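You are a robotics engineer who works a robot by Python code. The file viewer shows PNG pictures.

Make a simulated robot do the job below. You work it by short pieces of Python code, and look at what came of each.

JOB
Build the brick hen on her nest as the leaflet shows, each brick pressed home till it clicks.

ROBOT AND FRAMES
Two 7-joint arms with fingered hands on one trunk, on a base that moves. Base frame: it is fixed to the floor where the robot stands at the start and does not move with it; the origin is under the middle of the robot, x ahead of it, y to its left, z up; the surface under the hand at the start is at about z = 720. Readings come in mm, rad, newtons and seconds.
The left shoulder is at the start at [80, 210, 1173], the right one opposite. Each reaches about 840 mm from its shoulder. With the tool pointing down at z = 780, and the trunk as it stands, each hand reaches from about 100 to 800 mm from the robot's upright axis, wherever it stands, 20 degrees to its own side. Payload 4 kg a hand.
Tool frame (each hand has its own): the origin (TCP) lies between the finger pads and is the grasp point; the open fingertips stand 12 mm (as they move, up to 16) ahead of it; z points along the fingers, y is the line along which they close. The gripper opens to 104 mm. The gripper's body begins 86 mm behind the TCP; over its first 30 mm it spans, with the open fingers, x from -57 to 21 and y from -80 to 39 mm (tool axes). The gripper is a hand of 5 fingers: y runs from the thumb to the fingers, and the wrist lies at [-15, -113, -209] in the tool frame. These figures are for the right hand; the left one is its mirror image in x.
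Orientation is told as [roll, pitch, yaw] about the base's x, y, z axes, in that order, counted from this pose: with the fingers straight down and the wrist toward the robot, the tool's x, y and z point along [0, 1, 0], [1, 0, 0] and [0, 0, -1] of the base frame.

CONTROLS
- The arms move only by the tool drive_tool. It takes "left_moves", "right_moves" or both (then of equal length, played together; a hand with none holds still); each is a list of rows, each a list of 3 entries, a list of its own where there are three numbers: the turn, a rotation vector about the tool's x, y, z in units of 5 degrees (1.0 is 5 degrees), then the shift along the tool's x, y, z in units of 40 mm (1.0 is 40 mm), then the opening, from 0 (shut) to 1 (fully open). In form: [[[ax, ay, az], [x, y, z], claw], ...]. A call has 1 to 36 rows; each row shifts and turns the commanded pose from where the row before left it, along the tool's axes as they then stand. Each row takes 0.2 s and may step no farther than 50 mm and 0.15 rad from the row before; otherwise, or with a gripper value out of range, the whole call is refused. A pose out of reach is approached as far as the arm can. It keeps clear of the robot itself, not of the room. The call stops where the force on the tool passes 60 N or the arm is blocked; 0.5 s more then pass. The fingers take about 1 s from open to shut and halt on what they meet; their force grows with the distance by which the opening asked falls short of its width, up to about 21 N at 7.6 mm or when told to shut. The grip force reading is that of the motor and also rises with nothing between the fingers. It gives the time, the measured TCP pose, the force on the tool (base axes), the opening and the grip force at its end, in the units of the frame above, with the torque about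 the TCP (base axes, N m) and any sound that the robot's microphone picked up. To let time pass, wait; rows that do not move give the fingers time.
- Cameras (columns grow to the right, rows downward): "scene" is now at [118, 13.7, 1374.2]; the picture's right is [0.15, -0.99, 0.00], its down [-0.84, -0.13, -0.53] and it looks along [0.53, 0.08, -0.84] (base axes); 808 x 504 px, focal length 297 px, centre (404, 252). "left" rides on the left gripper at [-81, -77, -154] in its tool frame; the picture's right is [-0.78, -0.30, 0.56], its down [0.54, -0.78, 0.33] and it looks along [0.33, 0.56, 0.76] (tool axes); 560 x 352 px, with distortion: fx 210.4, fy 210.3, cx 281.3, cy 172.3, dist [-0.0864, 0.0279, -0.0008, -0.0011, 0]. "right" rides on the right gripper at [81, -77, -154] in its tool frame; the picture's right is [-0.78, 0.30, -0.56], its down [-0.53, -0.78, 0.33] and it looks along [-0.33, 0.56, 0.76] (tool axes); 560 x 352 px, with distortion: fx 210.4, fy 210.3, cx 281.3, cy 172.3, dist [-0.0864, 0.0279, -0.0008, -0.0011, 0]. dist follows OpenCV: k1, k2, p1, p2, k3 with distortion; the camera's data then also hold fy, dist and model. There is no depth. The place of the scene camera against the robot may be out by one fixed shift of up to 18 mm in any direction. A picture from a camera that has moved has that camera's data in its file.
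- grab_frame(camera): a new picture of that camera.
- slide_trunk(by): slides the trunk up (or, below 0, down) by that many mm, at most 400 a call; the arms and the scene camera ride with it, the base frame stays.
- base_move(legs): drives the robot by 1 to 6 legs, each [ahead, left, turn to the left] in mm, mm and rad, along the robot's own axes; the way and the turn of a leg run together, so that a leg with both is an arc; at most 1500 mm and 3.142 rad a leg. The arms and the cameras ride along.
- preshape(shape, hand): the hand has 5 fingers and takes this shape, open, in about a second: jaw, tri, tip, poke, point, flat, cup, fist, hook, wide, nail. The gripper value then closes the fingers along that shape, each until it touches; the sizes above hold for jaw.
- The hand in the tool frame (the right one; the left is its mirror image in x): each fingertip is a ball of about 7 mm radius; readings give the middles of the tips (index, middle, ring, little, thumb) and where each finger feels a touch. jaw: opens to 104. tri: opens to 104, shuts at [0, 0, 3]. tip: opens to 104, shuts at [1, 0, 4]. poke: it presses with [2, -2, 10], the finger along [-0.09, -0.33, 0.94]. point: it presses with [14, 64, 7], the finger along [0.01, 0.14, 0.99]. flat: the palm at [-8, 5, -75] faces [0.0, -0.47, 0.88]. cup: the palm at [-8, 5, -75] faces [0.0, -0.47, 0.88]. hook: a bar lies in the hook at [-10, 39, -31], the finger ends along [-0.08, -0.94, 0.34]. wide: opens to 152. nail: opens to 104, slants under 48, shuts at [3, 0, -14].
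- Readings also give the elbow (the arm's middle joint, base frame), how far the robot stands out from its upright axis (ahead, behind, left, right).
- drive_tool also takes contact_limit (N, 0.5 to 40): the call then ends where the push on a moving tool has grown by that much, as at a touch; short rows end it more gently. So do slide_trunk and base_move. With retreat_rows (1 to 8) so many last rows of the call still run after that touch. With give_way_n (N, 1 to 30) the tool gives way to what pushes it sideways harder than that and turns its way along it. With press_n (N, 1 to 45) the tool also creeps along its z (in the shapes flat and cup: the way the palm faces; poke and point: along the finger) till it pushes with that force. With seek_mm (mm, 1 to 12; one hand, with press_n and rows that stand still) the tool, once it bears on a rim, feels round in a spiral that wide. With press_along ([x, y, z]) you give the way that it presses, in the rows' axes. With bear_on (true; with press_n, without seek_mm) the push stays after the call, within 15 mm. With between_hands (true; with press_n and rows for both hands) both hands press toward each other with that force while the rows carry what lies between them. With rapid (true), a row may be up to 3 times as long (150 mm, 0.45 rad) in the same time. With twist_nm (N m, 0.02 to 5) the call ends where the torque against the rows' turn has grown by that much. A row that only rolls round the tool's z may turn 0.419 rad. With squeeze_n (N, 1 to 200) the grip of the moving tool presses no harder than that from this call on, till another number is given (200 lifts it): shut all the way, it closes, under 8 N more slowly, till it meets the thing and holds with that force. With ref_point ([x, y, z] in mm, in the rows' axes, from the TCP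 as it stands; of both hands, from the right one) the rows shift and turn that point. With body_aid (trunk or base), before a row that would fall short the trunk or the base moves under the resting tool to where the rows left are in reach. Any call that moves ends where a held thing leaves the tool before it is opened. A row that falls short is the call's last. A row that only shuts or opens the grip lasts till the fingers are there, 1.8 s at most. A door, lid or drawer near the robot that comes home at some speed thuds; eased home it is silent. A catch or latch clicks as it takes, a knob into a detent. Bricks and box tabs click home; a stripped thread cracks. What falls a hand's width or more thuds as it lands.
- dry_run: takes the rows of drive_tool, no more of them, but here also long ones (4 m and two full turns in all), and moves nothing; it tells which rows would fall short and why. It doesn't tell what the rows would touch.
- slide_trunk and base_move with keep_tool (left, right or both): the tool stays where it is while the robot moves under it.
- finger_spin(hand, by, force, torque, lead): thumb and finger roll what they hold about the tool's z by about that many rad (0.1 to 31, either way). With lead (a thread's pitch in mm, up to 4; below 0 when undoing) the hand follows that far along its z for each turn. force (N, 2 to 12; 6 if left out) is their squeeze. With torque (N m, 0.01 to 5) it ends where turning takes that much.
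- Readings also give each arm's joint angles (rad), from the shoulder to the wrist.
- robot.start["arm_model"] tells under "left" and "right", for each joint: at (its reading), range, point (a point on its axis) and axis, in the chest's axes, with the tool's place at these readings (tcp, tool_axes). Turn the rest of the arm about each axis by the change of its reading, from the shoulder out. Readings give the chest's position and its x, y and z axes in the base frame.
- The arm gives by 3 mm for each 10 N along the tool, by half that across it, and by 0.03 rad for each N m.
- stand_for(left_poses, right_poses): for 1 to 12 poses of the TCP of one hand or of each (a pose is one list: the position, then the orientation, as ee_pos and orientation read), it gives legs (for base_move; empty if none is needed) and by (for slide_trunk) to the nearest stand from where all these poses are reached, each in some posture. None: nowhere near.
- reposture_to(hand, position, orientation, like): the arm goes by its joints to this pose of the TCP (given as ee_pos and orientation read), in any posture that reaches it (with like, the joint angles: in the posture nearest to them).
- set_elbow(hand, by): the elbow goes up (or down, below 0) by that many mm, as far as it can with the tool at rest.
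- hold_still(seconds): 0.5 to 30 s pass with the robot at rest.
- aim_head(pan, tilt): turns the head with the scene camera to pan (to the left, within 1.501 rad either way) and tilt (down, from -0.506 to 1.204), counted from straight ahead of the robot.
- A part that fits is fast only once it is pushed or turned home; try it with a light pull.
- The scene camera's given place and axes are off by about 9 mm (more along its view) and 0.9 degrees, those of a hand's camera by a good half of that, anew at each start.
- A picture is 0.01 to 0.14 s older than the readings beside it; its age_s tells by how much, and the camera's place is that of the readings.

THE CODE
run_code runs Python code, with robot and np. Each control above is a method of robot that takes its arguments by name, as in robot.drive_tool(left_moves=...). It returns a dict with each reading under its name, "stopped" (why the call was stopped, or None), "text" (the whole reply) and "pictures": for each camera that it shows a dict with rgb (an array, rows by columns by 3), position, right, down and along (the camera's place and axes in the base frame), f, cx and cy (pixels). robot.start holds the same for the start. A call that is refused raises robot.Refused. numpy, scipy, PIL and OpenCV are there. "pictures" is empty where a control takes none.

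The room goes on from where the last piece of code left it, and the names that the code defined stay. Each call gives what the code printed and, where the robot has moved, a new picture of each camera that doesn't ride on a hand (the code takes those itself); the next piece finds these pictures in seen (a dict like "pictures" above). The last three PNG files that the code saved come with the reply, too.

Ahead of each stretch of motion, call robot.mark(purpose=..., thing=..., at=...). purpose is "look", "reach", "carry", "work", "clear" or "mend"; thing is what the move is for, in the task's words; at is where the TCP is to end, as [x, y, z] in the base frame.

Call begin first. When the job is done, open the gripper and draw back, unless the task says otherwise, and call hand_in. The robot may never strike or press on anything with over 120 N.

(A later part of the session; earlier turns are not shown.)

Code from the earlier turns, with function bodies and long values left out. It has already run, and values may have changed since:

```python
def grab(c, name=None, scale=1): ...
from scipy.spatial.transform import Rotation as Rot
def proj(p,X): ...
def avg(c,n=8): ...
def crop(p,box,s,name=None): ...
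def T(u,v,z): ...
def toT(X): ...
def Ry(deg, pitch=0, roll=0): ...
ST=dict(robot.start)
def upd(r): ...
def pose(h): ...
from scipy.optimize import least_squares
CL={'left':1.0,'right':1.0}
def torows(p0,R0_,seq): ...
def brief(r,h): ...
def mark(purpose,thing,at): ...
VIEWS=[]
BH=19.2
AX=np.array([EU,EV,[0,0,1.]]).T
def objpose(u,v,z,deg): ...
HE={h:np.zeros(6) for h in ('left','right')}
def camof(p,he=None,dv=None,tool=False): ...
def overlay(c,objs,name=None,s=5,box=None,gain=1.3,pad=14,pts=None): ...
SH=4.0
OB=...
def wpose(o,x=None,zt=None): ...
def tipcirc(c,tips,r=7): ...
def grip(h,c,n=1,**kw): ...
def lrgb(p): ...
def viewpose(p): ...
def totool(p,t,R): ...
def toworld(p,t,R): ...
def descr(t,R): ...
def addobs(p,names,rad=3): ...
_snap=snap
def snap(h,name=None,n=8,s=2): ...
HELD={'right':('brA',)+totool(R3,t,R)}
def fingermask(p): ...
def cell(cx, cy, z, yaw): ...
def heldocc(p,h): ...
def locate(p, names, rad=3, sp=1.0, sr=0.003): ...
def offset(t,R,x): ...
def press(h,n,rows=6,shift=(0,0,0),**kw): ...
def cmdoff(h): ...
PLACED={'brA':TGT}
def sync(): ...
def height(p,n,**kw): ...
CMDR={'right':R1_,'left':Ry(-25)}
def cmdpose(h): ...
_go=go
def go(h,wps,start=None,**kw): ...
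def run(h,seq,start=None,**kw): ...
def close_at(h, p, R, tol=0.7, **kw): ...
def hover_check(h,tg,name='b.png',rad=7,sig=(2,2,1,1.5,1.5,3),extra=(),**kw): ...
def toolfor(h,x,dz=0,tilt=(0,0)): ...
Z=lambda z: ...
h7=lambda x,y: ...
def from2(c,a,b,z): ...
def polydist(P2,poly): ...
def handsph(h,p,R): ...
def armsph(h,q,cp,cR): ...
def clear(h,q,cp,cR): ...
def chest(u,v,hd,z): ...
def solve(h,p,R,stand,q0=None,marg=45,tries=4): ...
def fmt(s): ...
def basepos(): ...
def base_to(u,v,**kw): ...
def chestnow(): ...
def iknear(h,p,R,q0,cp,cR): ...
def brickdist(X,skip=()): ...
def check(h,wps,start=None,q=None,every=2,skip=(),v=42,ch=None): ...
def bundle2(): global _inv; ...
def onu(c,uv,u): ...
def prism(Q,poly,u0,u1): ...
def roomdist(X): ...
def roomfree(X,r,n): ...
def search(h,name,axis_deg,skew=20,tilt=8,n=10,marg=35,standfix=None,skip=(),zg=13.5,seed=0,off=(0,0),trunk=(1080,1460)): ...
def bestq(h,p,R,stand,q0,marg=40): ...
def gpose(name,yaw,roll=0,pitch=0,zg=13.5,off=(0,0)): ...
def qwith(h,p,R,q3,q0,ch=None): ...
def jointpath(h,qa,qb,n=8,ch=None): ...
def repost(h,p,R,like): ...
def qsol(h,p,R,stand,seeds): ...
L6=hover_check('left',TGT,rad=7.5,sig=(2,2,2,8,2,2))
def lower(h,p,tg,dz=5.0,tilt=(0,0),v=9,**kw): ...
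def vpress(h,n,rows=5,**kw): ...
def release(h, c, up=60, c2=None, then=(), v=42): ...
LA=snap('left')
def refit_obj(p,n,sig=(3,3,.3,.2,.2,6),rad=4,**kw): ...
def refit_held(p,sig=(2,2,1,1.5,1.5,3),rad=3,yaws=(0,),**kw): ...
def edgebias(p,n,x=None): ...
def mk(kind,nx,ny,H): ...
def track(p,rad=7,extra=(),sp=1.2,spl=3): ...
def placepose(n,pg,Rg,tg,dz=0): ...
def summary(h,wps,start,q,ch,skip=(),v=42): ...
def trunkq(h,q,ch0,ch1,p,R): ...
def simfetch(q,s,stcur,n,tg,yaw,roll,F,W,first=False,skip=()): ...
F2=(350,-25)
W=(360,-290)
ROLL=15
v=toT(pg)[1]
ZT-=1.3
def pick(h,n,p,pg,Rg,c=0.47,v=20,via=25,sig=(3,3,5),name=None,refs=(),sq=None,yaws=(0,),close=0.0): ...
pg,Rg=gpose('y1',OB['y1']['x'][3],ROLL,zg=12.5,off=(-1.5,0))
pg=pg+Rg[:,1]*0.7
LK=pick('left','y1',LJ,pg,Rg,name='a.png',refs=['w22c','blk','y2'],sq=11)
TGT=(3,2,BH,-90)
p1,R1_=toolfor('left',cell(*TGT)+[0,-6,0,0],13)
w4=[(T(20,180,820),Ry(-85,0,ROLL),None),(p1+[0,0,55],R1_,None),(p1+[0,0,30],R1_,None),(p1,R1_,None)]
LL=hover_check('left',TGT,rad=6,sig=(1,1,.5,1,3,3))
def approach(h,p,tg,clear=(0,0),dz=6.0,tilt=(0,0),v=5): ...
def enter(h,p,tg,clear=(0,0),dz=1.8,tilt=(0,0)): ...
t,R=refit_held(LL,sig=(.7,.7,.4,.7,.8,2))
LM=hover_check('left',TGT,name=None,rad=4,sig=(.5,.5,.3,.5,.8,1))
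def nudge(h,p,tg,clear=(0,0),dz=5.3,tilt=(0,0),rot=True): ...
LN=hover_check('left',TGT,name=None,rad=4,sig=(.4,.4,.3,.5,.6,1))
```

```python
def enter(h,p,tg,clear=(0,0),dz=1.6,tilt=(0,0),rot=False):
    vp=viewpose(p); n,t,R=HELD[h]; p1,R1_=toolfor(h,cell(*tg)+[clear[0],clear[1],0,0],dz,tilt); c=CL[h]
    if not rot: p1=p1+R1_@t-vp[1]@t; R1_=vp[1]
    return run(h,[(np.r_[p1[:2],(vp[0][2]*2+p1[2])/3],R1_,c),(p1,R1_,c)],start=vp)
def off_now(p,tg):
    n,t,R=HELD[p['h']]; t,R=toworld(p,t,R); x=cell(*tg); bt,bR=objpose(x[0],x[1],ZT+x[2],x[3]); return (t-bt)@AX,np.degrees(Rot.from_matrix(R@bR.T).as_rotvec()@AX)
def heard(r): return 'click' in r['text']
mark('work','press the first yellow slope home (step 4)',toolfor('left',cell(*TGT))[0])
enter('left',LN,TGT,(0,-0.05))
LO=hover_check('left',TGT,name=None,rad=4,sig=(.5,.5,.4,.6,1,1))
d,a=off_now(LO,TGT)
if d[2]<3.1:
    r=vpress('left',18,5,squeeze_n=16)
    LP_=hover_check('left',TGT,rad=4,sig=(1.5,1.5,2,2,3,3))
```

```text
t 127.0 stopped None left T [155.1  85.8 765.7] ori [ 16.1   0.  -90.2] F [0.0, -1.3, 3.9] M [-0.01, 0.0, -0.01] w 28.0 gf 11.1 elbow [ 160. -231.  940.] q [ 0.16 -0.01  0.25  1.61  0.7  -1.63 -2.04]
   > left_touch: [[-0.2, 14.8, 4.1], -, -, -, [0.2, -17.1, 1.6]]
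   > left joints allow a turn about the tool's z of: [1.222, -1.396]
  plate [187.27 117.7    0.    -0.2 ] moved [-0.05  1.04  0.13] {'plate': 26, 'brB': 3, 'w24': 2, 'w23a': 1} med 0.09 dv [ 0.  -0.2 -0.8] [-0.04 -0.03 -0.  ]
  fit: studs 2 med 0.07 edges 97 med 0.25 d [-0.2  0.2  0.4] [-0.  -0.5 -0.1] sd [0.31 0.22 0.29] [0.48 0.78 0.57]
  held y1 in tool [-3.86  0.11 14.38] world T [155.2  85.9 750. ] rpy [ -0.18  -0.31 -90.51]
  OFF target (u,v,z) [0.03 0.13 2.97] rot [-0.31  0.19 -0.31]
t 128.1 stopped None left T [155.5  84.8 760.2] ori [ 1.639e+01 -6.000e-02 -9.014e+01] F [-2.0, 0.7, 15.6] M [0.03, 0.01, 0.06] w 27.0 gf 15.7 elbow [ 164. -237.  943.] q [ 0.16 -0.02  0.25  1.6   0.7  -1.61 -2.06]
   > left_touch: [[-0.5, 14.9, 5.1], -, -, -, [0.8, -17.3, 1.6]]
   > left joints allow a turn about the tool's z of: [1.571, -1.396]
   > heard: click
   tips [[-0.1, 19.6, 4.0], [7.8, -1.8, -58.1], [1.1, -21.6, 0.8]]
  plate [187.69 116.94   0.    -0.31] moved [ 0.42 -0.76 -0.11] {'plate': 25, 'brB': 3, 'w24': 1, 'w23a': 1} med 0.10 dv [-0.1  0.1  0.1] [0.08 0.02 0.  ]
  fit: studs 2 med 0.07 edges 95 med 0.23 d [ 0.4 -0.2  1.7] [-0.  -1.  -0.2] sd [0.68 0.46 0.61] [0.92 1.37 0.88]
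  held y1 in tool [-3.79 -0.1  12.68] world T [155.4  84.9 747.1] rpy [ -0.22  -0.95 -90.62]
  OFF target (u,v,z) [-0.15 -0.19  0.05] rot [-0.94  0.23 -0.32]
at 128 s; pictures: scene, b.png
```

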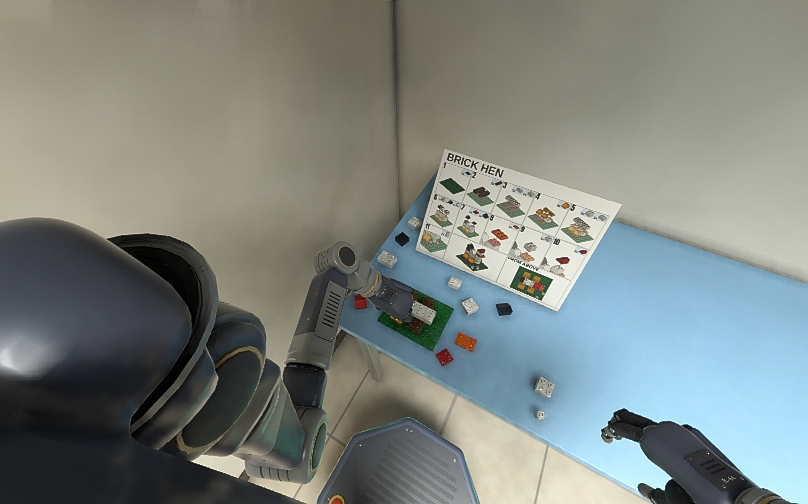

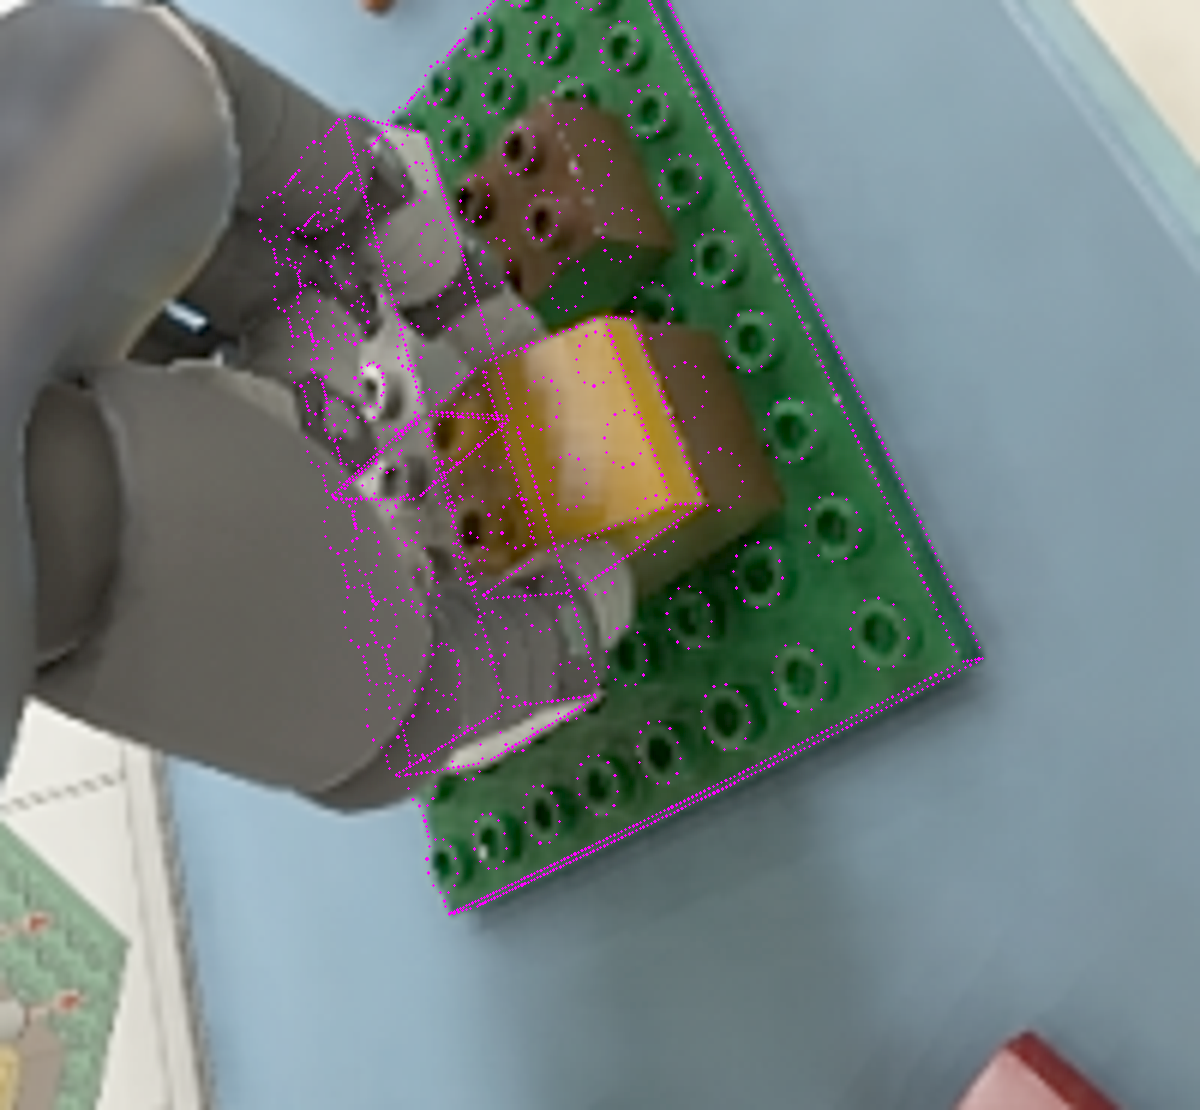

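```python
PLACED['y1']=TGT; sync()
pg,Rg=gpose('y2',OB['y2']['x'][3]-180,ROLL,zg=12.5,off=(-1.5,0)); v=toT(pg)[1]
b=basepos()[0]; dB=AX@[F2[0]-b[0],F2[1]-b[1],0]
mark('reach','second yellow slope (step 4)',pg)
release('left',0.45,55,0.45,then=[(T(50,160,830),Rg,.47),(T(-12,v-40,845)-dB,Rg,.49)])
base_to(*F2)
go('left',[(pg+AX@[-18,-5,75],Rg,.49),(pg+AX@[-4,0,45],Rg,.49)],v=30)
LQ=snap('left'); locate(LQ,['w22c','blk','y3','egg2','y4'],rad=4); refit_obj(LQ,'y2')
overlay(camof(LQ),[(OB[n]['m'],wpose(OB[n])) for n in ['y2','y3']],'b.png',s=6,pad=50,gain=1.4,pts=tipcirc(camof(LQ,tool=True),LQ['tips'][[0,4]]))
```

```text
t 130.7 stopped None left T [ -3.1 229.1 844.4] ori [ 14.78   0.17 -84.58] F [1.0, 0.3, 0.3] M [0.01, 0.02, 0.0] w 49.6 gf 0.1 elbow [  79.  -48. 1000.] q [ 0.44  0.69  0.3   1.02  0.49 -1.83 -2.13]
   > left joints allow a turn about the tool's z of: [1.222, -5.236]
base (array([353.2, -27.8]), np.float64(-0.06918484519655282)) stopped None
t 132.9 stopped None left T [-10.3 489.2 845.7] ori [ 14.9    0.17 -84.7 ] F [-1.1, -0.7, -1.4] M [-0.01, 0.03, -0.01] w 49.6 gf 0.1 elbow [ 73. 212. 998.] q [ 0.44  0.69  0.3   1.03  0.5  -1.83 -2.13]
t 132.9 stopped None right T [591.5 248.  917.5] ori [ 0.23  0.06 44.91] F [0.2, -0.7, -0.3] M [0.0, 0.0, -0.02] w 50.8 gf 0.1 elbow [522.  -0. 948.] q [ 0.61 -0.16  0.14  2.3   0.74 -1.99 -1.16]
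t 134.2 stopped None left T [ 33.9 531.9 780.4] ori [ 14.78   0.23 -84.7 ] F [0.3, -0.4, 0.3] M [-0.01, -0.03, 0.0] w 49.5 gf 0.1 elbow [  84.  224. 1002.] q [ 0.35  0.71  0.28  0.77  0.5  -1.57 -2.15]
   > left joints allow a turn about the tool's z of: [1.222, -4.712]
   err [ 0.1  0.6 -1.5] [ 0.13 -0.22  0.41]
{'w22c': 4, 'blk': 0, 'y3': 1, 'egg2': 1, 'y4': 2}
{'w22c': 4, 'blk': 0, 'y3': 1, 'egg2': 1, 'y4': 2}
  located: n 8 med 0.07 dv [-2.2 -1.1  0.6] [ 0.08 -0.16  0.  ]
  fit: studs 2 med 0.07 edges 133 med 0.18 d [-0.2  0.1  0. ] [-0.  -0.1  0. ] sd [0.24 0.18 0.29] [0.19 0.19 0.61]
   y2 [ 37.4 533.4   0.   95.7] was [ 37.5 533.6   0.   95.7]
at 134 s; pictures: scene, b.png
```

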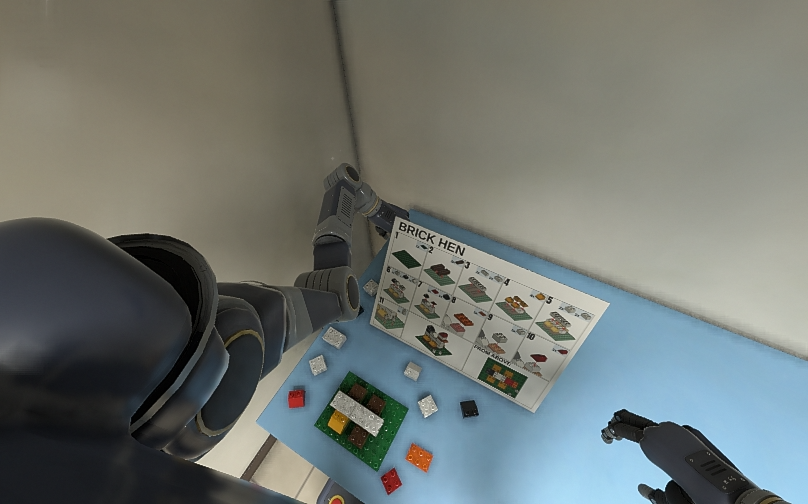

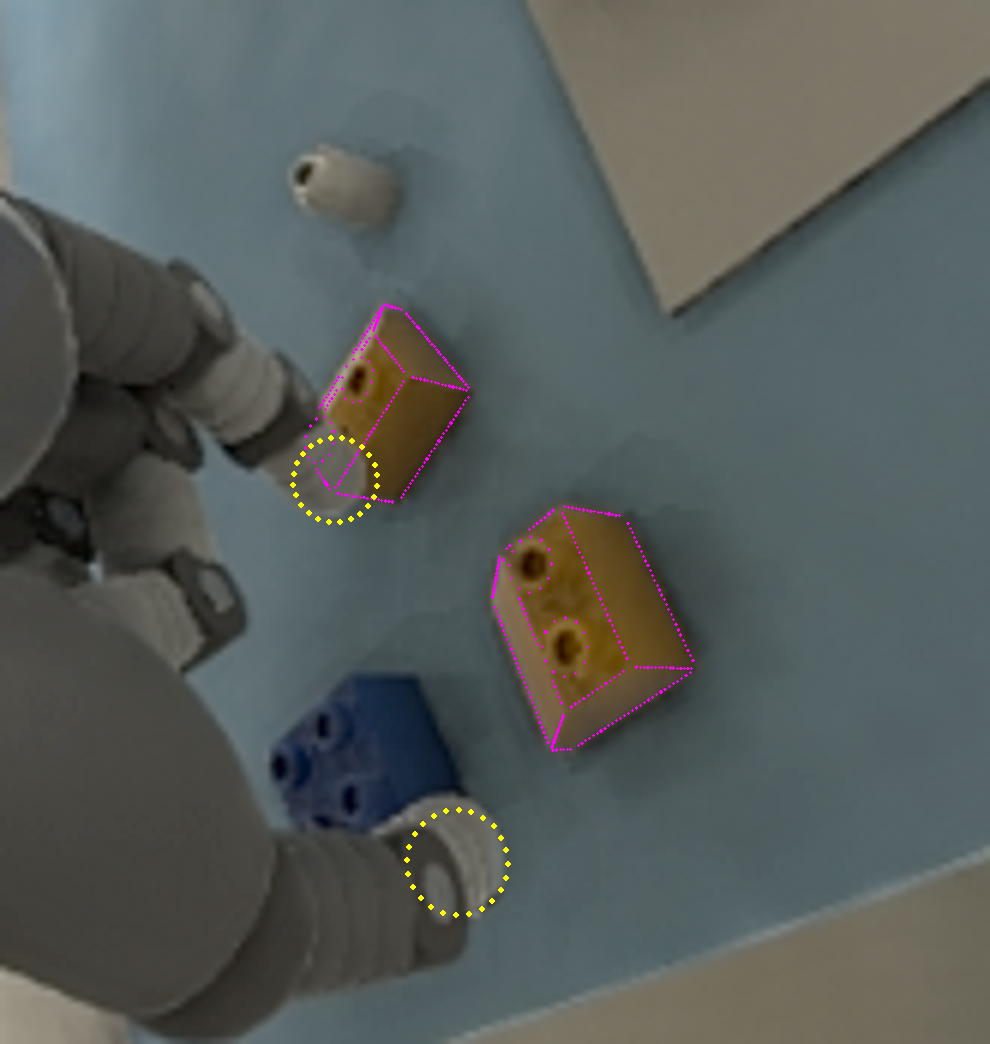

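```python
def retire(n,x):
    OB[n+'0']=dict(m=OB[n]['m'],x=np.array(x,float),held=True)
    for p in VIEWS:
        if n in p.get('obs',{}): p['obs'][n+'0']=p['obs'].pop(n)
retire('w24',[218.7,564.8,0,62.4]); retire('w23a',[140.3,243,0,-39.1]); retire('y1',[23.1,464.7,0,-78.5])
addobs(LA,['wsl','w22a','w23b','orange','bsl'],2.5); addobs(L6,['orange','redp'],3); addobs(LL,['rsl','orange'],3)
def bundle3(zt=721.4,sp=1.1,sr=0.002):
    global ZT
    ks=[k for k in range(len(VIEWS)) if any(VIEWS[k].get('obs',{}).values())]
    names=sorted({n for k in ks for n,a in VIEWS[k]['obs'].items() if a}); xo=np.array([OB[n]['x'][[0,1,3]] for n in names])
    sy=np.array([0.7 if OB[n]['m']['kind']!='box' else 5 for n in names])
    x0=np.r_[HE['left'],HE['right'],ZT,xo.ravel(),np.concatenate([VIEWS[k].get('dv',np.zeros(6)) for k in ks])]; N=13+3*len(names)
    DATA=[[(names.index(n),np.array([a[0] for a in ob]),np.array([a[1] for a in ob])) for n,ob in VIEWS[k]['obs'].items() if ob] for k in ks]
    def f(x,parts=False):
        he={'left':x[:6],'right':x[6:12]}; ox=x[13:N].reshape(-1,3); dv=x[N:].reshape(-1,6); res=[]
        ps=[objpose(o[0],o[1],x[12]+SH,o[2]) for o in ox]
        for a,k in enumerate(ks):
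            c=camof(VIEWS[k],he[VIEWS[k]['h']],dv[a]); X=np.concatenate([S@ps[i][1].T+ps[i][0] for i,S,uv in DATA[a]])
            res.append((proj(c,X)-np.concatenate([d[2] for d in DATA[a]])).ravel())
        if parts: return res
        r=np.concatenate(res)/0.25; r=np.sign(r)*np.sqrt(2*np.log1p(r*r/2))
        return np.r_[r,x[:3]/5,x[3:6]/0.008,x[6:9]/5,x[9:12]/0.008,(x[12]-zt)/0.4,(ox[:,2]-xo[:,2])/sy,(dv[:,:3]/sp).ravel(),(dv[:,3:]/sr).ravel()]
    s=least_squares(f,x0,x_scale='jac',max_nfev=25); x=s.x
    HE['left']=x[:6]; HE['right']=x[6:12]; ZT=x[12]
    for i,n in enumerate(names): OB[n]['x'][[0,1,3]]=x[13+3*i:16+3*i]
    for a,k in enumerate(ks): VIEWS[k]['dv']=x[N:].reshape(-1,6)[a]
    for h in HE: print(h,HE[h][:3].round(2),np.degrees(HE[h][3:]).round(2))
    print('ZT',ZT.round(2)); print([(k,VIEWS[k]['h'][0],round(float(np.median(abs(r))),2),(VIEWS[k]['dv'][:3]@AX).round(1).tolist()) for k,r in zip(ks,f(x,True))])
    print({n:OB[n]['x'][[0,1,3]].round(1).tolist() for n in names if not n.endswith('0')})
bundle3(); refit_obj(LQ,'y2')
```

```text
{'wsl': 2, 'w22a': 4, 'w23b': 5, 'orange': 6, 'bsl': 2}
{'orange': 5, 'redp': 4}
{'rsl': 0, 'orange': 6}
left [-7.04  4.64 -3.36] [-0.23  0.03  0.09]
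right [0.65 3.05 1.81] [ 0.27  0.52 -0.15]
ZT 721.36
[(0, 'l', 0.13, [0.3, 0.4, -0.1]), (1, 'r', 0.08, [1.0, -0.3, -0.3]), (2, 'l', 0.07, [-0.1, 0.9, 0.3]), (3, 'r', 0.07, [0.1, -0.0, -0.2]), (4, 'l', 0.06, [0.8, 0.6, -0.8]), (5, 'r', 0.08, [0.3, 0.5, -0.7]), (6, 'r', 0.08, [0.3, 0.2, -0.7]), (7, 'r', 0.07, [-0.5, -0.6, 0.9]), (13, 'r', 0.11, [0.7, -0.8, 0.7]), (21, 'r', 0.1, [-0.5, 0.1, 0.2]), (22, 'l', 0.04, [0.2, 0.3, -0.5]), (23, 'l', 0.04, [-0.4, 0.0, -0.9]), (25, 'l', 0.07, [0.1, -0.7, 1.0]), (29, 'l', 0.08, [-0.6, -0.0, 0.4]), (38, 'l', 0.03, [-0.9, 0.9, 0.2]), (39, 'l', 0.07, [-0.6, 0.0, 0.2]), (40, 'l', 0.08, [0.0, -0.6, -0.1]), (45, 'l', 0.04, [-0.2, -0.8, 0.7])]
{'blk': [32.8, 314.9, -18.6], 'bsl': [380.6, 241.9, 125.6], 'egg1': [526.4, 39.0, 0.0], 'egg2': [158.4, 552.6, -0.0], 'orange': [326.9, 112.5, 1.4], 'redp': [297.2, 52.8, -30.3], 'rsl': [41.8, 74.7, -53.6], 'w22a': [300.5, 202.1, -34.4], 'w22b': [37.3, 153.6, -29.6], 'w22c': [35.6, 389.8, -11.6], 'w22d': [520.0, 98.2, -5.6], 'w23b': [32.2, 225.9, -2.1], 'wsl': [238.2, 252.2, 90.7], 'y2': [38.8, 532.7, 95.7], 'y3': [106.9, 563.5, 21.6], 'y4': [297.1, 547.5, -1.4]}
  fit: studs 2 med 0.08 edges 134 med 0.19 d [0.1 0.2 0. ] [-0.  -0.1 -0.2] sd [0.24 0.19 0.29] [0.19 0.19 0.61]
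   y2 [ 38.6 532.7   0.   95.5] was [ 38.8 532.7   0.   95.7]
at 134 s; pictures: none, as the robot has not moved
```

```python
pg,Rg=gpose('y2',OB['y2']['x'][3]-180,ROLL,zg=12.5,off=(-1.5,0)); pg=pg+Rg[:,1]*0.7; xo=OB['y2']['x'].copy()
LR=pick('left','y2',LQ,pg,Rg,name='a.png',refs=['w22c','y3','egg2','y4'],sq=11)
retire('y2',xo); LR['obs'].pop('y20',None)
TGT=(3,6,BH,90)
mark('carry','second yellow slope (step 4)',toolfor('left',cell(*TGT))[0])
go('left',[(pg+AX@[-8,0,70],Rg,None),(T(-18,v-20,810),Rg,None)],v=35)
assert 25<ST['left_width']<33
base_to(*W)
p1,R1_=toolfor('left',cell(*TGT)+[0,6,0,0],13)
w4=[(T(20,190,820),Ry(-87,0,ROLL),None),(p1+[0,0,55],R1_,None),(p1+[0,0,30],R1_,None),(p1,R1_,None)]
summary('left',w4,pose('left'),np.array(ST['left_joint angles']),chestnow())
go('left',w4)
def hover_check(h,tg,name='b.png',rad=7,sig=(2,2,1,1.5,1.5,3),extra=(),**kw):
    p=snap(h); heldocc(p,h); track(p,rad,extra); n=HELD[h][0]
    t,R=refit_held(p,sig=sig,occ=[(OB[j]['m'],wpose(OB[j])) for j in PLACED],**kw); offset(t,R,cell(*tg))
    if name:
        c=camof(p); cx,cy=proj(c,t); box=(int(max(0,cx-75)),int(max(0,cy-65)),int(min(560,cx+85)),int(min(352,cy+75)))
        pt,pR=wpose(OB['plate'])
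        overlay(c,[(OB[n]['m'],(t,R))],name,s=7,box=box,gain=1.5,pts=proj(c,OB['plate']['m']['V'][[2,3,6,7]]@pR.T+pt))
    return p
LS=hover_check('left',TGT,rad=6,sig=(.7,.7,.4,.7,.8,2))
```

```text
t 135.5 stopped None left T [ 39.  529.9 737.4] ori [ 14.78   0.23 -84.7 ] F [0.7, 0.6, -0.1] M [0.0, 0.01, 0.0] w 49.5 gf 0.1 elbow [  83.  227. 1008.] q [ 0.36  0.72  0.28  0.61  0.5  -1.44 -2.23]
   > left joints allow a turn about the tool's z of: [0.698, -1.571]
t 137.2 stopped None left T [ 38.7 529.8 737.5] ori [ 14.78   0.23 -84.7 ] F [-0.3, -0.3, -0.1] M [-0.01, -0.03, -0.02] w 28.1 gf 11.0 elbow [  83.  227. 1008.] q [ 0.36  0.72  0.28  0.61  0.5  -1.44 -2.23]
   > left_touch: [[0.0, 13.4, 3.6], -, -, -, [0.0, -16.9, 3.3]]
   > left joints allow a turn about the tool's z of: [0.698, -1.571]
   tips [[0.1, 18.6, 4.2], [7.9, -3.4, -52.9], [24.5, -6.8, -60.0], [34.7, -7.4, -66.2], [0.4, -21.6, 2.8]]
{'w22c': 4, 'y3': 0, 'egg2': 1, 'y4': 2}
{'w22c': 4, 'y3': 0, 'egg2': 1, 'y4': 2}
  located: n 7 med 0.07 dv [0.4 1.  0.5] [ 0.01 -0.05 -0.08]
  fit: studs 2 med 0.16 edges 93 med 0.23 d [0.6 0.3 0.3] [-0.1 -0.4 -0.7] sd [0.39 0.34 0.37] [0.53 0.44 0.84]
  held y2 in tool [-1.69 -0.63 16.48] world T [ 38.2 533.3 721.7] rpy [-0.1  -0.35 94.85]
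t 138.6 stopped None left T [-17.4 511.1 809.8] ori [ 1.49e+01  6.00e-02 -8.47e+01] F [-0.5, 0.3, 0.1] M [-0.03, 0.03, 0.0] w 27.4 gf 11.3 elbow [  61.  224. 1007.] q [ 0.47  0.75  0.27  0.81  0.49 -1.69 -2.2 ]
   > left_touch: [[0.4, 14.9, 3.9], -, -, -, [-0.1, -17.7, 2.5]]
   > left joints allow a turn about the tool's z of: [1.222, -5.061]
   err [ 0.6 -0.2 -0.2] [-0.   -0.1   0.24]
base (array([ 359.4, -288. ]), np.float64(-0.06918484519655282)) stopped None
t 141.1 stopped None left T [ -9.8 249.2 809.3] ori [ 14.9    0.17 -84.58] F [0.1, 0.8, -0.6] M [-0.01, 0.03, -0.04] w 27.4 gf 11.1 elbow [  67.  -36. 1011.] q [ 0.47  0.74  0.27  0.81  0.49 -1.69 -2.2 ]
   > left_touch: [[0.8, 14.0, 4.4], -, -, -, [0.6, -16.7, 2.7]]
t 141.1 stopped None right T [598.3 -10.8 918. ] ori [ 0.34  0.17 44.91] F [0.6, 0.5, 0.3] M [0.0, -0.03, 0.03] w 50.8 gf 0.1 elbow [ 526. -264.  948.] q [ 0.61 -0.16  0.14  2.3   0.74 -1.99 -1.16]
   > left_touch: [[0.8, 14.0, 4.4], -, -, -, [0.6, -16.7, 2.7]]
    err 0 leaf 110 wall 57 brick 16 body 124 lim 0.17(j6) step 0.18 q [ 0.14  0.21  0.21  1.43  0.64 -1.64 -1.96] el [ 147. -165.  944.]
t 143.2 stopped None left T [156.  153.2 775.5] ori [ 14.27   0.17 -89.91] F [0.5, 0.4, 0.2] M [0.03, 0.03, 0.01] w 27.4 gf 11.0 elbow [ 149. -166.  944.] q [ 0.14  0.2   0.21  1.44  0.64 -1.64 -1.96]
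   > left_touch: [[0.7, 14.8, 3.4], -, -, -, [-0.3, -17.1, 2.6]]
   > left joints allow a turn about the tool's z of: [3.142, -4.014]
   err [-0.6  0.6 -0.8] [-0.11 -0.17 -0.05]
  plate [186.77 117.97   0.    -0.43] moved [-0.92  1.03 -0.13] {'plate': 26, 'brB': 6, 'w24': 8, 'w23a': 6, 'y1': 2} med 0.08 dv [ 0.1 -0.2  0.1] [-0.03 -0.11  0.  ]
  fit: studs 2 med 0.06 edges 68 med 0.31 d [ 0.  -0.1  0.1] [0.3 0.1 0.5] sd [0.37 0.32 0.33] [0.53 0.49 0.83]
  held y2 in tool [-1.65 -0.49 16.38] world T [155.6 155.5 759.4] rpy [ 0.13  0.33 90.2 ]
  OFF target (u,v,z) [ 0.64  5.3  12.4 ] rot [-0.33  0.13  0.64]
at 143 s; pictures: scene, a.png, b.png
```

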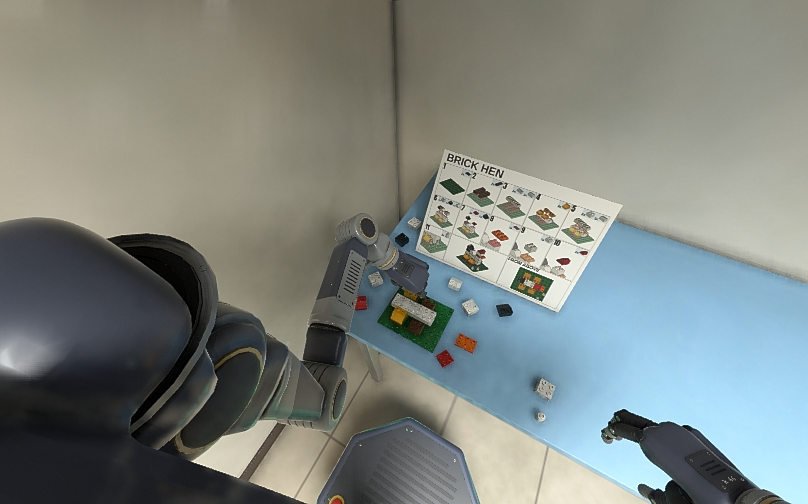

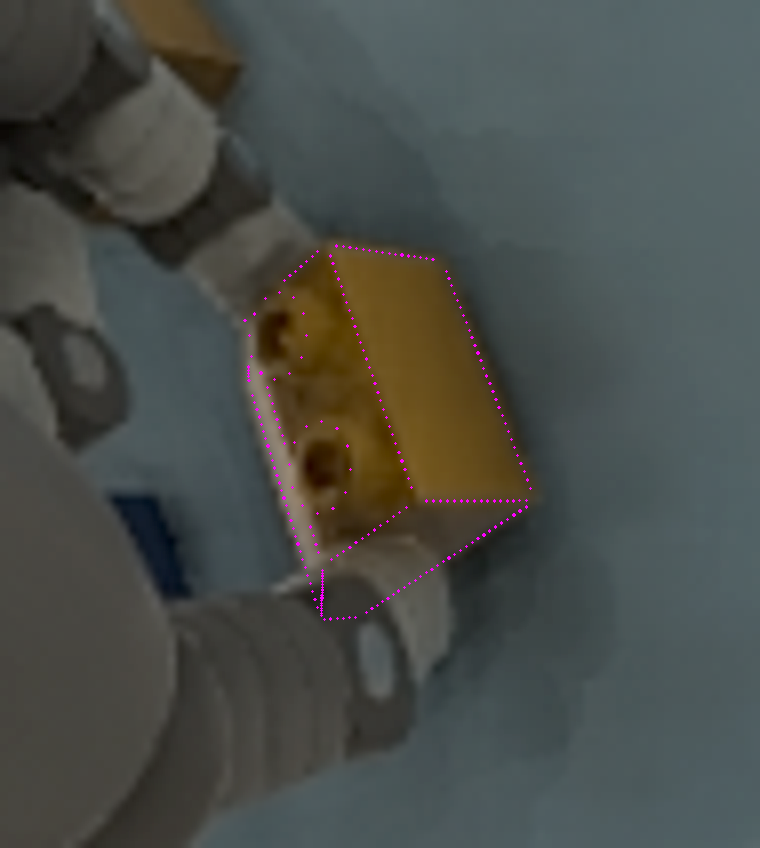

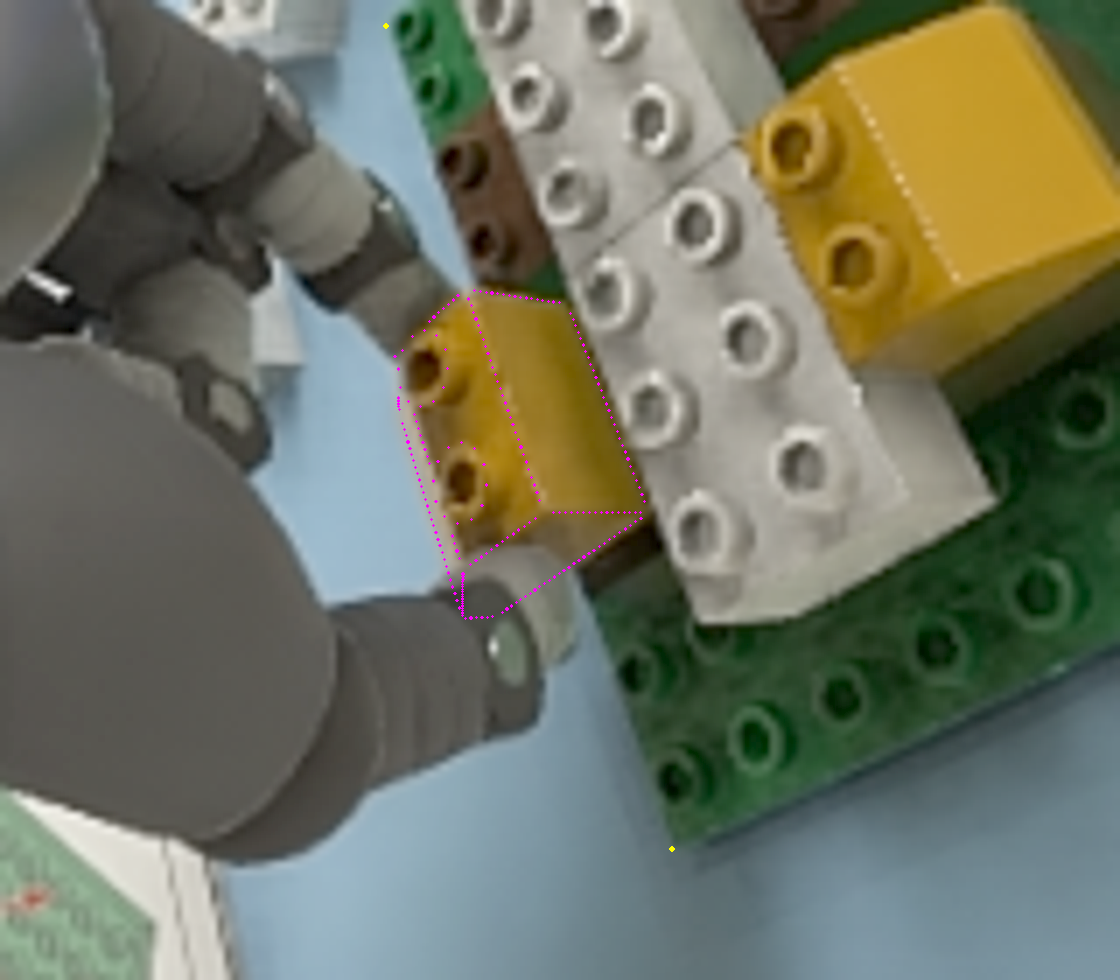

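```python
TIGHT=(.4,.4,.3,.5,.6,1)
def align(h,p,tg,clear=(0,0),tol=0.5,tilt=(0,0),sig=TIGHT):
    approach(h,p,tg,np.array(clear)*1.0,tilt=tilt)
    for k in range(4):
        p=hover_check(h,tg,name=None,rad=4,sig=sig); d,a=off_now(p,tg)
        e=d[:2]-np.array(clear)*0.4
        if abs(e).max()<tol and abs(a[2])<1.0: return p
        if k<3: nudge(h,p,tg,np.array(clear)*0.4,dz=5.5,tilt=tilt,rot=abs(a[2])>0.7)
    raise RuntimeError('not aligned')
def home(h,p,tg,clear=(0,0),n=18,sq=16,dz=1.6,zmax=3.15,name='b.png',tilt=(0,0)):
    enter(h,p,tg,np.array(clear)*0.2,dz=dz,tilt=tilt)
    p=hover_check(h,tg,name=None,rad=4,sig=(.5,.5,.4,.6,1,1)); d,a=off_now(p,tg)
    if d[2]>zmax and abs(d[:2]).max()>0.45: print('NOT ENTERED'); return p,False
    r=vpress(h,n,5,**({} if sq is None else dict(squeeze_n=sq)))
    p=hover_check(h,tg,name=name,rad=4,sig=(1.5,1.5,2,2,2,3)); print('CLICK' if heard(r) else 'NO CLICK')
    return p,heard(r)
p=align('left',LS,TGT,(0,0.5))
mark('work','press the second yellow slope home (step 4)',toolfor('left',cell(*TGT))[0])
p,ok=home('left',p,TGT,(0,0.5))
```

```text
t 143.9 stopped None left T [155.  147.5 769.7] ori [ 14.55   0.46 -90.77] F [-0.3, 0.2, 0.6] M [-0.01, 0.03, 0.02] w 27.4 gf 10.7 elbow [ 146. -170.  943.] q [ 0.15  0.19  0.21  1.43  0.64 -1.63 -1.98]
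   > left_touch: [[0.0, 15.3, 4.4], -, -, -, [-0.3, -16.9, 3.5]]
   > left joints allow a turn about the tool's z of: [3.316, -3.491]
   err [-0.5 -0.7  0.5] [ 0.45 -0.01  0.35]
  plate [186.13 116.72   0.    -0.54] moved [-0.64 -1.25 -0.11] {'plate': 26, 'brB': 6, 'w24': 8, 'w23a': 6, 'y1': 2} med 0.08 dv [0.1 0.2 0.9] [-0.06 -0.23  0.  ]
  fit: studs 2 med 0.10 edges 51 med 0.26 d [-0.  0. -0.] [ 0.  -0.1  0.4] sd [0.27 0.24 0.24] [0.42 0.43 0.67]
  held y2 in tool [-1.68 -0.52 16.37] world T [154.5 150.2 754.3] rpy [ 3.100e-01 -3.000e-02  8.973e+01]
  OFF target (u,v,z) [0.08 1.17 7.33] rot [0.03 0.31 0.27]
  nudge [-0.08 -0.97 -1.83] F [0.0, 0.6, -0.3]
  plate [186.4  116.37   0.    -0.59] moved [ 0.27 -0.35 -0.04] {'plate': 26, 'brB': 5, 'w24': 8, 'w23a': 6, 'y1': 2} med 0.09 dv [-0.   0.1 -0.4] [-0.08 -0.21  0.  ]
  fit: studs 2 med 0.18 edges 48 med 0.20 d [-0.   0.1  0. ] [-0.  -0.4  0.1] sd [0.27 0.24 0.24] [0.42 0.41 0.72]
  held y2 in tool [-1.71 -0.58 16.35] world T [153.7 148.8 751.5] rpy [ 0.31 -0.41 89.87]
  OFF target (u,v,z) [-1.05  0.12  4.54] rot [0.42 0.3  0.45]
  nudge [1.05 0.08 0.96] F [-0.2, 0.7, 0.1]
  plate [187.03 116.11   0.    -0.54] moved [ 0.63 -0.26  0.05] {'plate': 26, 'brB': 5, 'w24': 8, 'w23a': 6, 'y1': 2} med 0.07 dv [-0.1  0.   0.5] [-0.07 -0.23 -0.  ]
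  fit: studs 2 med 0.14 edges 53 med 0.20 d [0. 0. 0.] [ 0.1 -0.1 -0.1] sd [0.26 0.24 0.24] [0.42 0.41 0.68]
  held y2 in tool [-1.66 -0.61 16.31] world T [156.  148.9 753.3] rpy [ 0.39 -0.52 89.75]
  OFF target (u,v,z) [0.68 0.48 6.38] rot [0.52 0.39 0.29]
  nudge [-0.68 -0.28 -0.88] F [0.6, 0.1, -0.1]
  plate [187.45 115.78   0.    -0.51] moved [ 0.41 -0.33  0.03] {'plate': 26, 'brB': 5, 'w24': 8, 'w23a': 6, 'y1': 2} med 0.08 dv [-0.1  0.1 -0.5] [-0.13 -0.21 -0.  ]
  fit: studs 2 med 0.18 edges 53 med 0.19 d [0.1 0.1 0.1] [-0.1 -0.2 -0.1] sd [0.26 0.25 0.24] [0.43 0.41 0.7 ]
  held y2 in tool [-1.57 -0.71 16.26] world T [155.9 148.1 752.8] rpy [ 0.32 -0.69 89.68]
  OFF target (u,v,z) [0.13 0.02 5.8 ] rot [0.69 0.31 0.19]
t 146.4 stopped None left T [155.5 145.  765.3] ori [ 14.44   0.29 -90.48] F [-0.5, 0.0, 2.9] M [0.0, -0.02, -0.01] w 27.4 gf 10.9 elbow [ 147. -171.  942.] q [ 0.15  0.18  0.21  1.42  0.64 -1.62 -1.99]
   > left_touch: [[0.0, 15.3, 3.8], -, -, -, [0.0, -16.5, 2.7]]
   > left joints allow a turn about the tool's z of: [1.571, -3.491]
  plate [1.8684e+02 1.1505e+02 0.0000e+00 2.0000e-02] moved [-0.61 -0.73  0.52] {'plate': 25, 'brB': 5, 'w24': 8, 'w23a': 6, 'y1': 2} med 0.08 dv [0.1 0.1 0.5] [ 0.03 -0.12 -0.  ]
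  fit: studs 2 med 0.11 edges 51 med 0.13 d [ 0.1 -0.2  0.2] [ 0.1 -0.   0.2] sd [0.32 0.29 0.31] [0.49 0.49 0.7 ]
  held y2 in tool [-1.48 -0.49 16.11] world T [155.  147.7 749.8] rpy [ 0.35 -0.77 90.16]
  OFF target (u,v,z) [0.22 0.71 2.88] rot [0.77 0.35 0.14]
t 147.6 stopped None left T [156.7 146.5 761.9] ori [ 15.01   0.4  -90.54] F [-1.8, 1.6, 18.5] M [-0.03, 0.0, 0.06] w 26.9 gf 15.8 elbow [ 150. -173.  945.] q [ 0.15  0.18  0.21  1.41  0.65 -1.6  -2.01]
   > left_touch: [[-0.6, 13.9, 3.7], -, -, -, [0.3, -17.1, 2.9]]
   > left joints allow a turn about the tool's z of: [1.571, -3.491]
   > heard: click
   tips [[-0.9, 18.3, 4.2], [7.5, -3.1, -59.7], [0.4, -21.6, 2.8]]
  plate [ 1.8763e+02  1.1585e+02  0.0000e+00 -1.3000e-01] moved [ 0.8   0.81 -0.15] {'plate': 25, 'brB': 5, 'w24': 8, 'w23a': 6, 'y1': 2} med 0.09 dv [-0.1 -0.1 -0.7] [-0.02 -0.25 -0.  ]
  fit: studs 2 med 0.05 edges 14 med 0.27 d [ 0.1 -0.1  0.6] [-0.3  1.5  0.1] sd [1.01 0.89 1.03] [1.12 1.15 1.41]
  held y2 in tool [-1.22 -0.39 15.58] world T [156.2 149.2 745.9] rpy [-1.000e-02  2.500e-01  9.022e+01]
  OFF target (u,v,z) [ 0.49  1.26 -1.09] rot [-0.25 -0.01  0.36]
CLICK
at 148 s; pictures: scene, b.png
```

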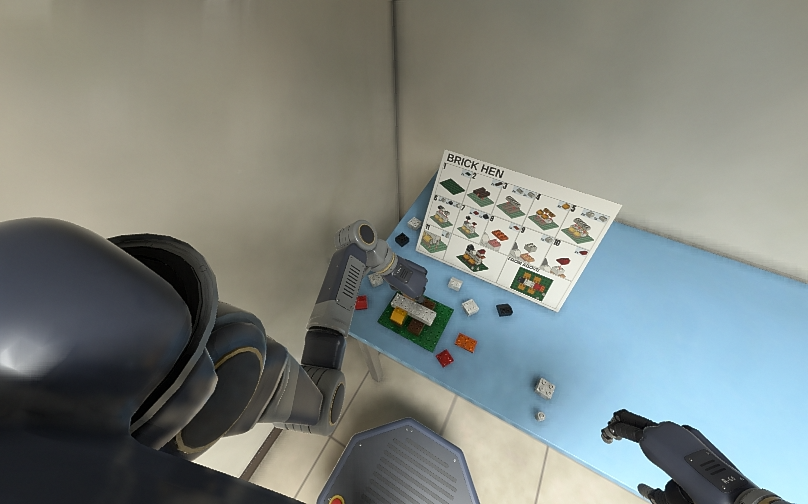

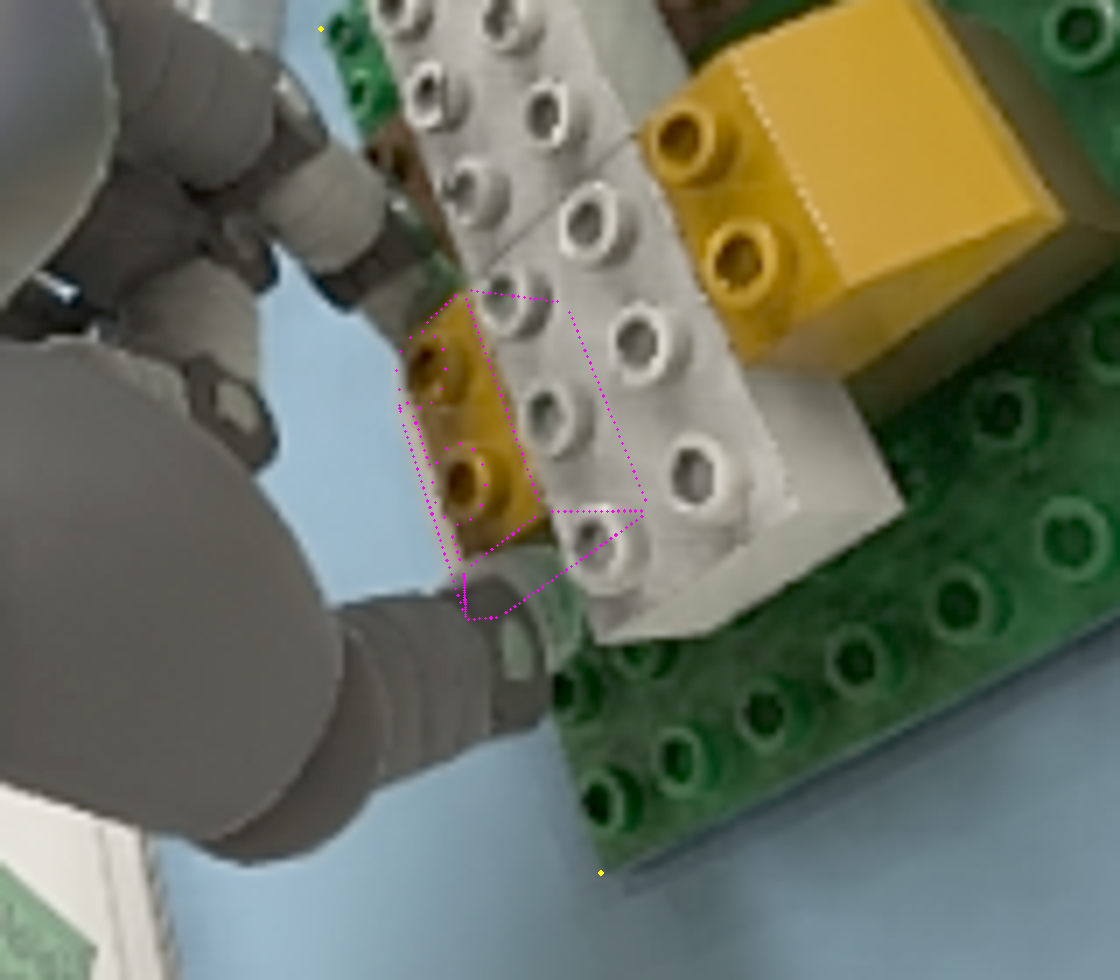

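```python
import inspect
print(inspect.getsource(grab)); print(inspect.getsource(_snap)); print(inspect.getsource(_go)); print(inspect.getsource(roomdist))
s=avg('scene',6) if 'avg' in globals() else None
print(type(s), list(s.keys()) if isinstance(s,dict) else '')
crop(s,(0,0,808,504),2,'a.png')
p=snap('left','b.png')
brief(ST,'left'); brief(ST,'right')
```

```text
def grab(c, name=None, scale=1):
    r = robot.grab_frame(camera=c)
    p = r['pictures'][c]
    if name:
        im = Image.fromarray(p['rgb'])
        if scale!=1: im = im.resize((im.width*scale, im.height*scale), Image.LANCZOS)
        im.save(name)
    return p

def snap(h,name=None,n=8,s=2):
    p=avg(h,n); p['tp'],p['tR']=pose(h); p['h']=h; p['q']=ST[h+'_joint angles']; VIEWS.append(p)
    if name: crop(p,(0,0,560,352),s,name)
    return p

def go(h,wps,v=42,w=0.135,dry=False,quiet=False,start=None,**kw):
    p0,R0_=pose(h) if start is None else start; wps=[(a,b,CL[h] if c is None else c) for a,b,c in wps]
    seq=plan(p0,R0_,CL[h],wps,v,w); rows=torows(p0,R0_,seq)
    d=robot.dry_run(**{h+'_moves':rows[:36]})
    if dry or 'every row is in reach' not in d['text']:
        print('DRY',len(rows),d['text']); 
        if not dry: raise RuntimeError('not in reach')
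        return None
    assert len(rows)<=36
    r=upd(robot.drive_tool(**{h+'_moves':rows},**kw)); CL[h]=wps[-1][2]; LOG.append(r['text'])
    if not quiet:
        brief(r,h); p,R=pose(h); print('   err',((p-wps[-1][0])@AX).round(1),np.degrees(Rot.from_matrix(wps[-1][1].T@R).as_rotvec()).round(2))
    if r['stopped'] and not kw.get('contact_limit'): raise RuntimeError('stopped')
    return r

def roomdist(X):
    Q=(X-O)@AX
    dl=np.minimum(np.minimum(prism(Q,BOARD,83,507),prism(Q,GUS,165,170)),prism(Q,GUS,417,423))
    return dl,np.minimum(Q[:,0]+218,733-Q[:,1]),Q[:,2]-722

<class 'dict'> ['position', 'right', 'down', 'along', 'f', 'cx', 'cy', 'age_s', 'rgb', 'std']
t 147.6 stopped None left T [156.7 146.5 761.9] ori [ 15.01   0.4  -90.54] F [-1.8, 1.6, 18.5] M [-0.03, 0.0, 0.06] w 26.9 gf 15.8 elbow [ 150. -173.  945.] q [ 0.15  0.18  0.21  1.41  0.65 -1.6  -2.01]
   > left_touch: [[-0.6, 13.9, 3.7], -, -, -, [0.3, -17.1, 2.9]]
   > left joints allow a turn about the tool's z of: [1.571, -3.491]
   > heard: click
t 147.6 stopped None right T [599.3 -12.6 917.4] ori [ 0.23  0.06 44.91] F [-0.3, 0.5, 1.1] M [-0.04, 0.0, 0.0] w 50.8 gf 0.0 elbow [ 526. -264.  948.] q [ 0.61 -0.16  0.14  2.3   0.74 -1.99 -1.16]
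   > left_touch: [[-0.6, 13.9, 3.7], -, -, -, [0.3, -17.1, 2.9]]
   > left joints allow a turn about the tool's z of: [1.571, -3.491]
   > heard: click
at 148 s; pictures: a.png, b.png
```

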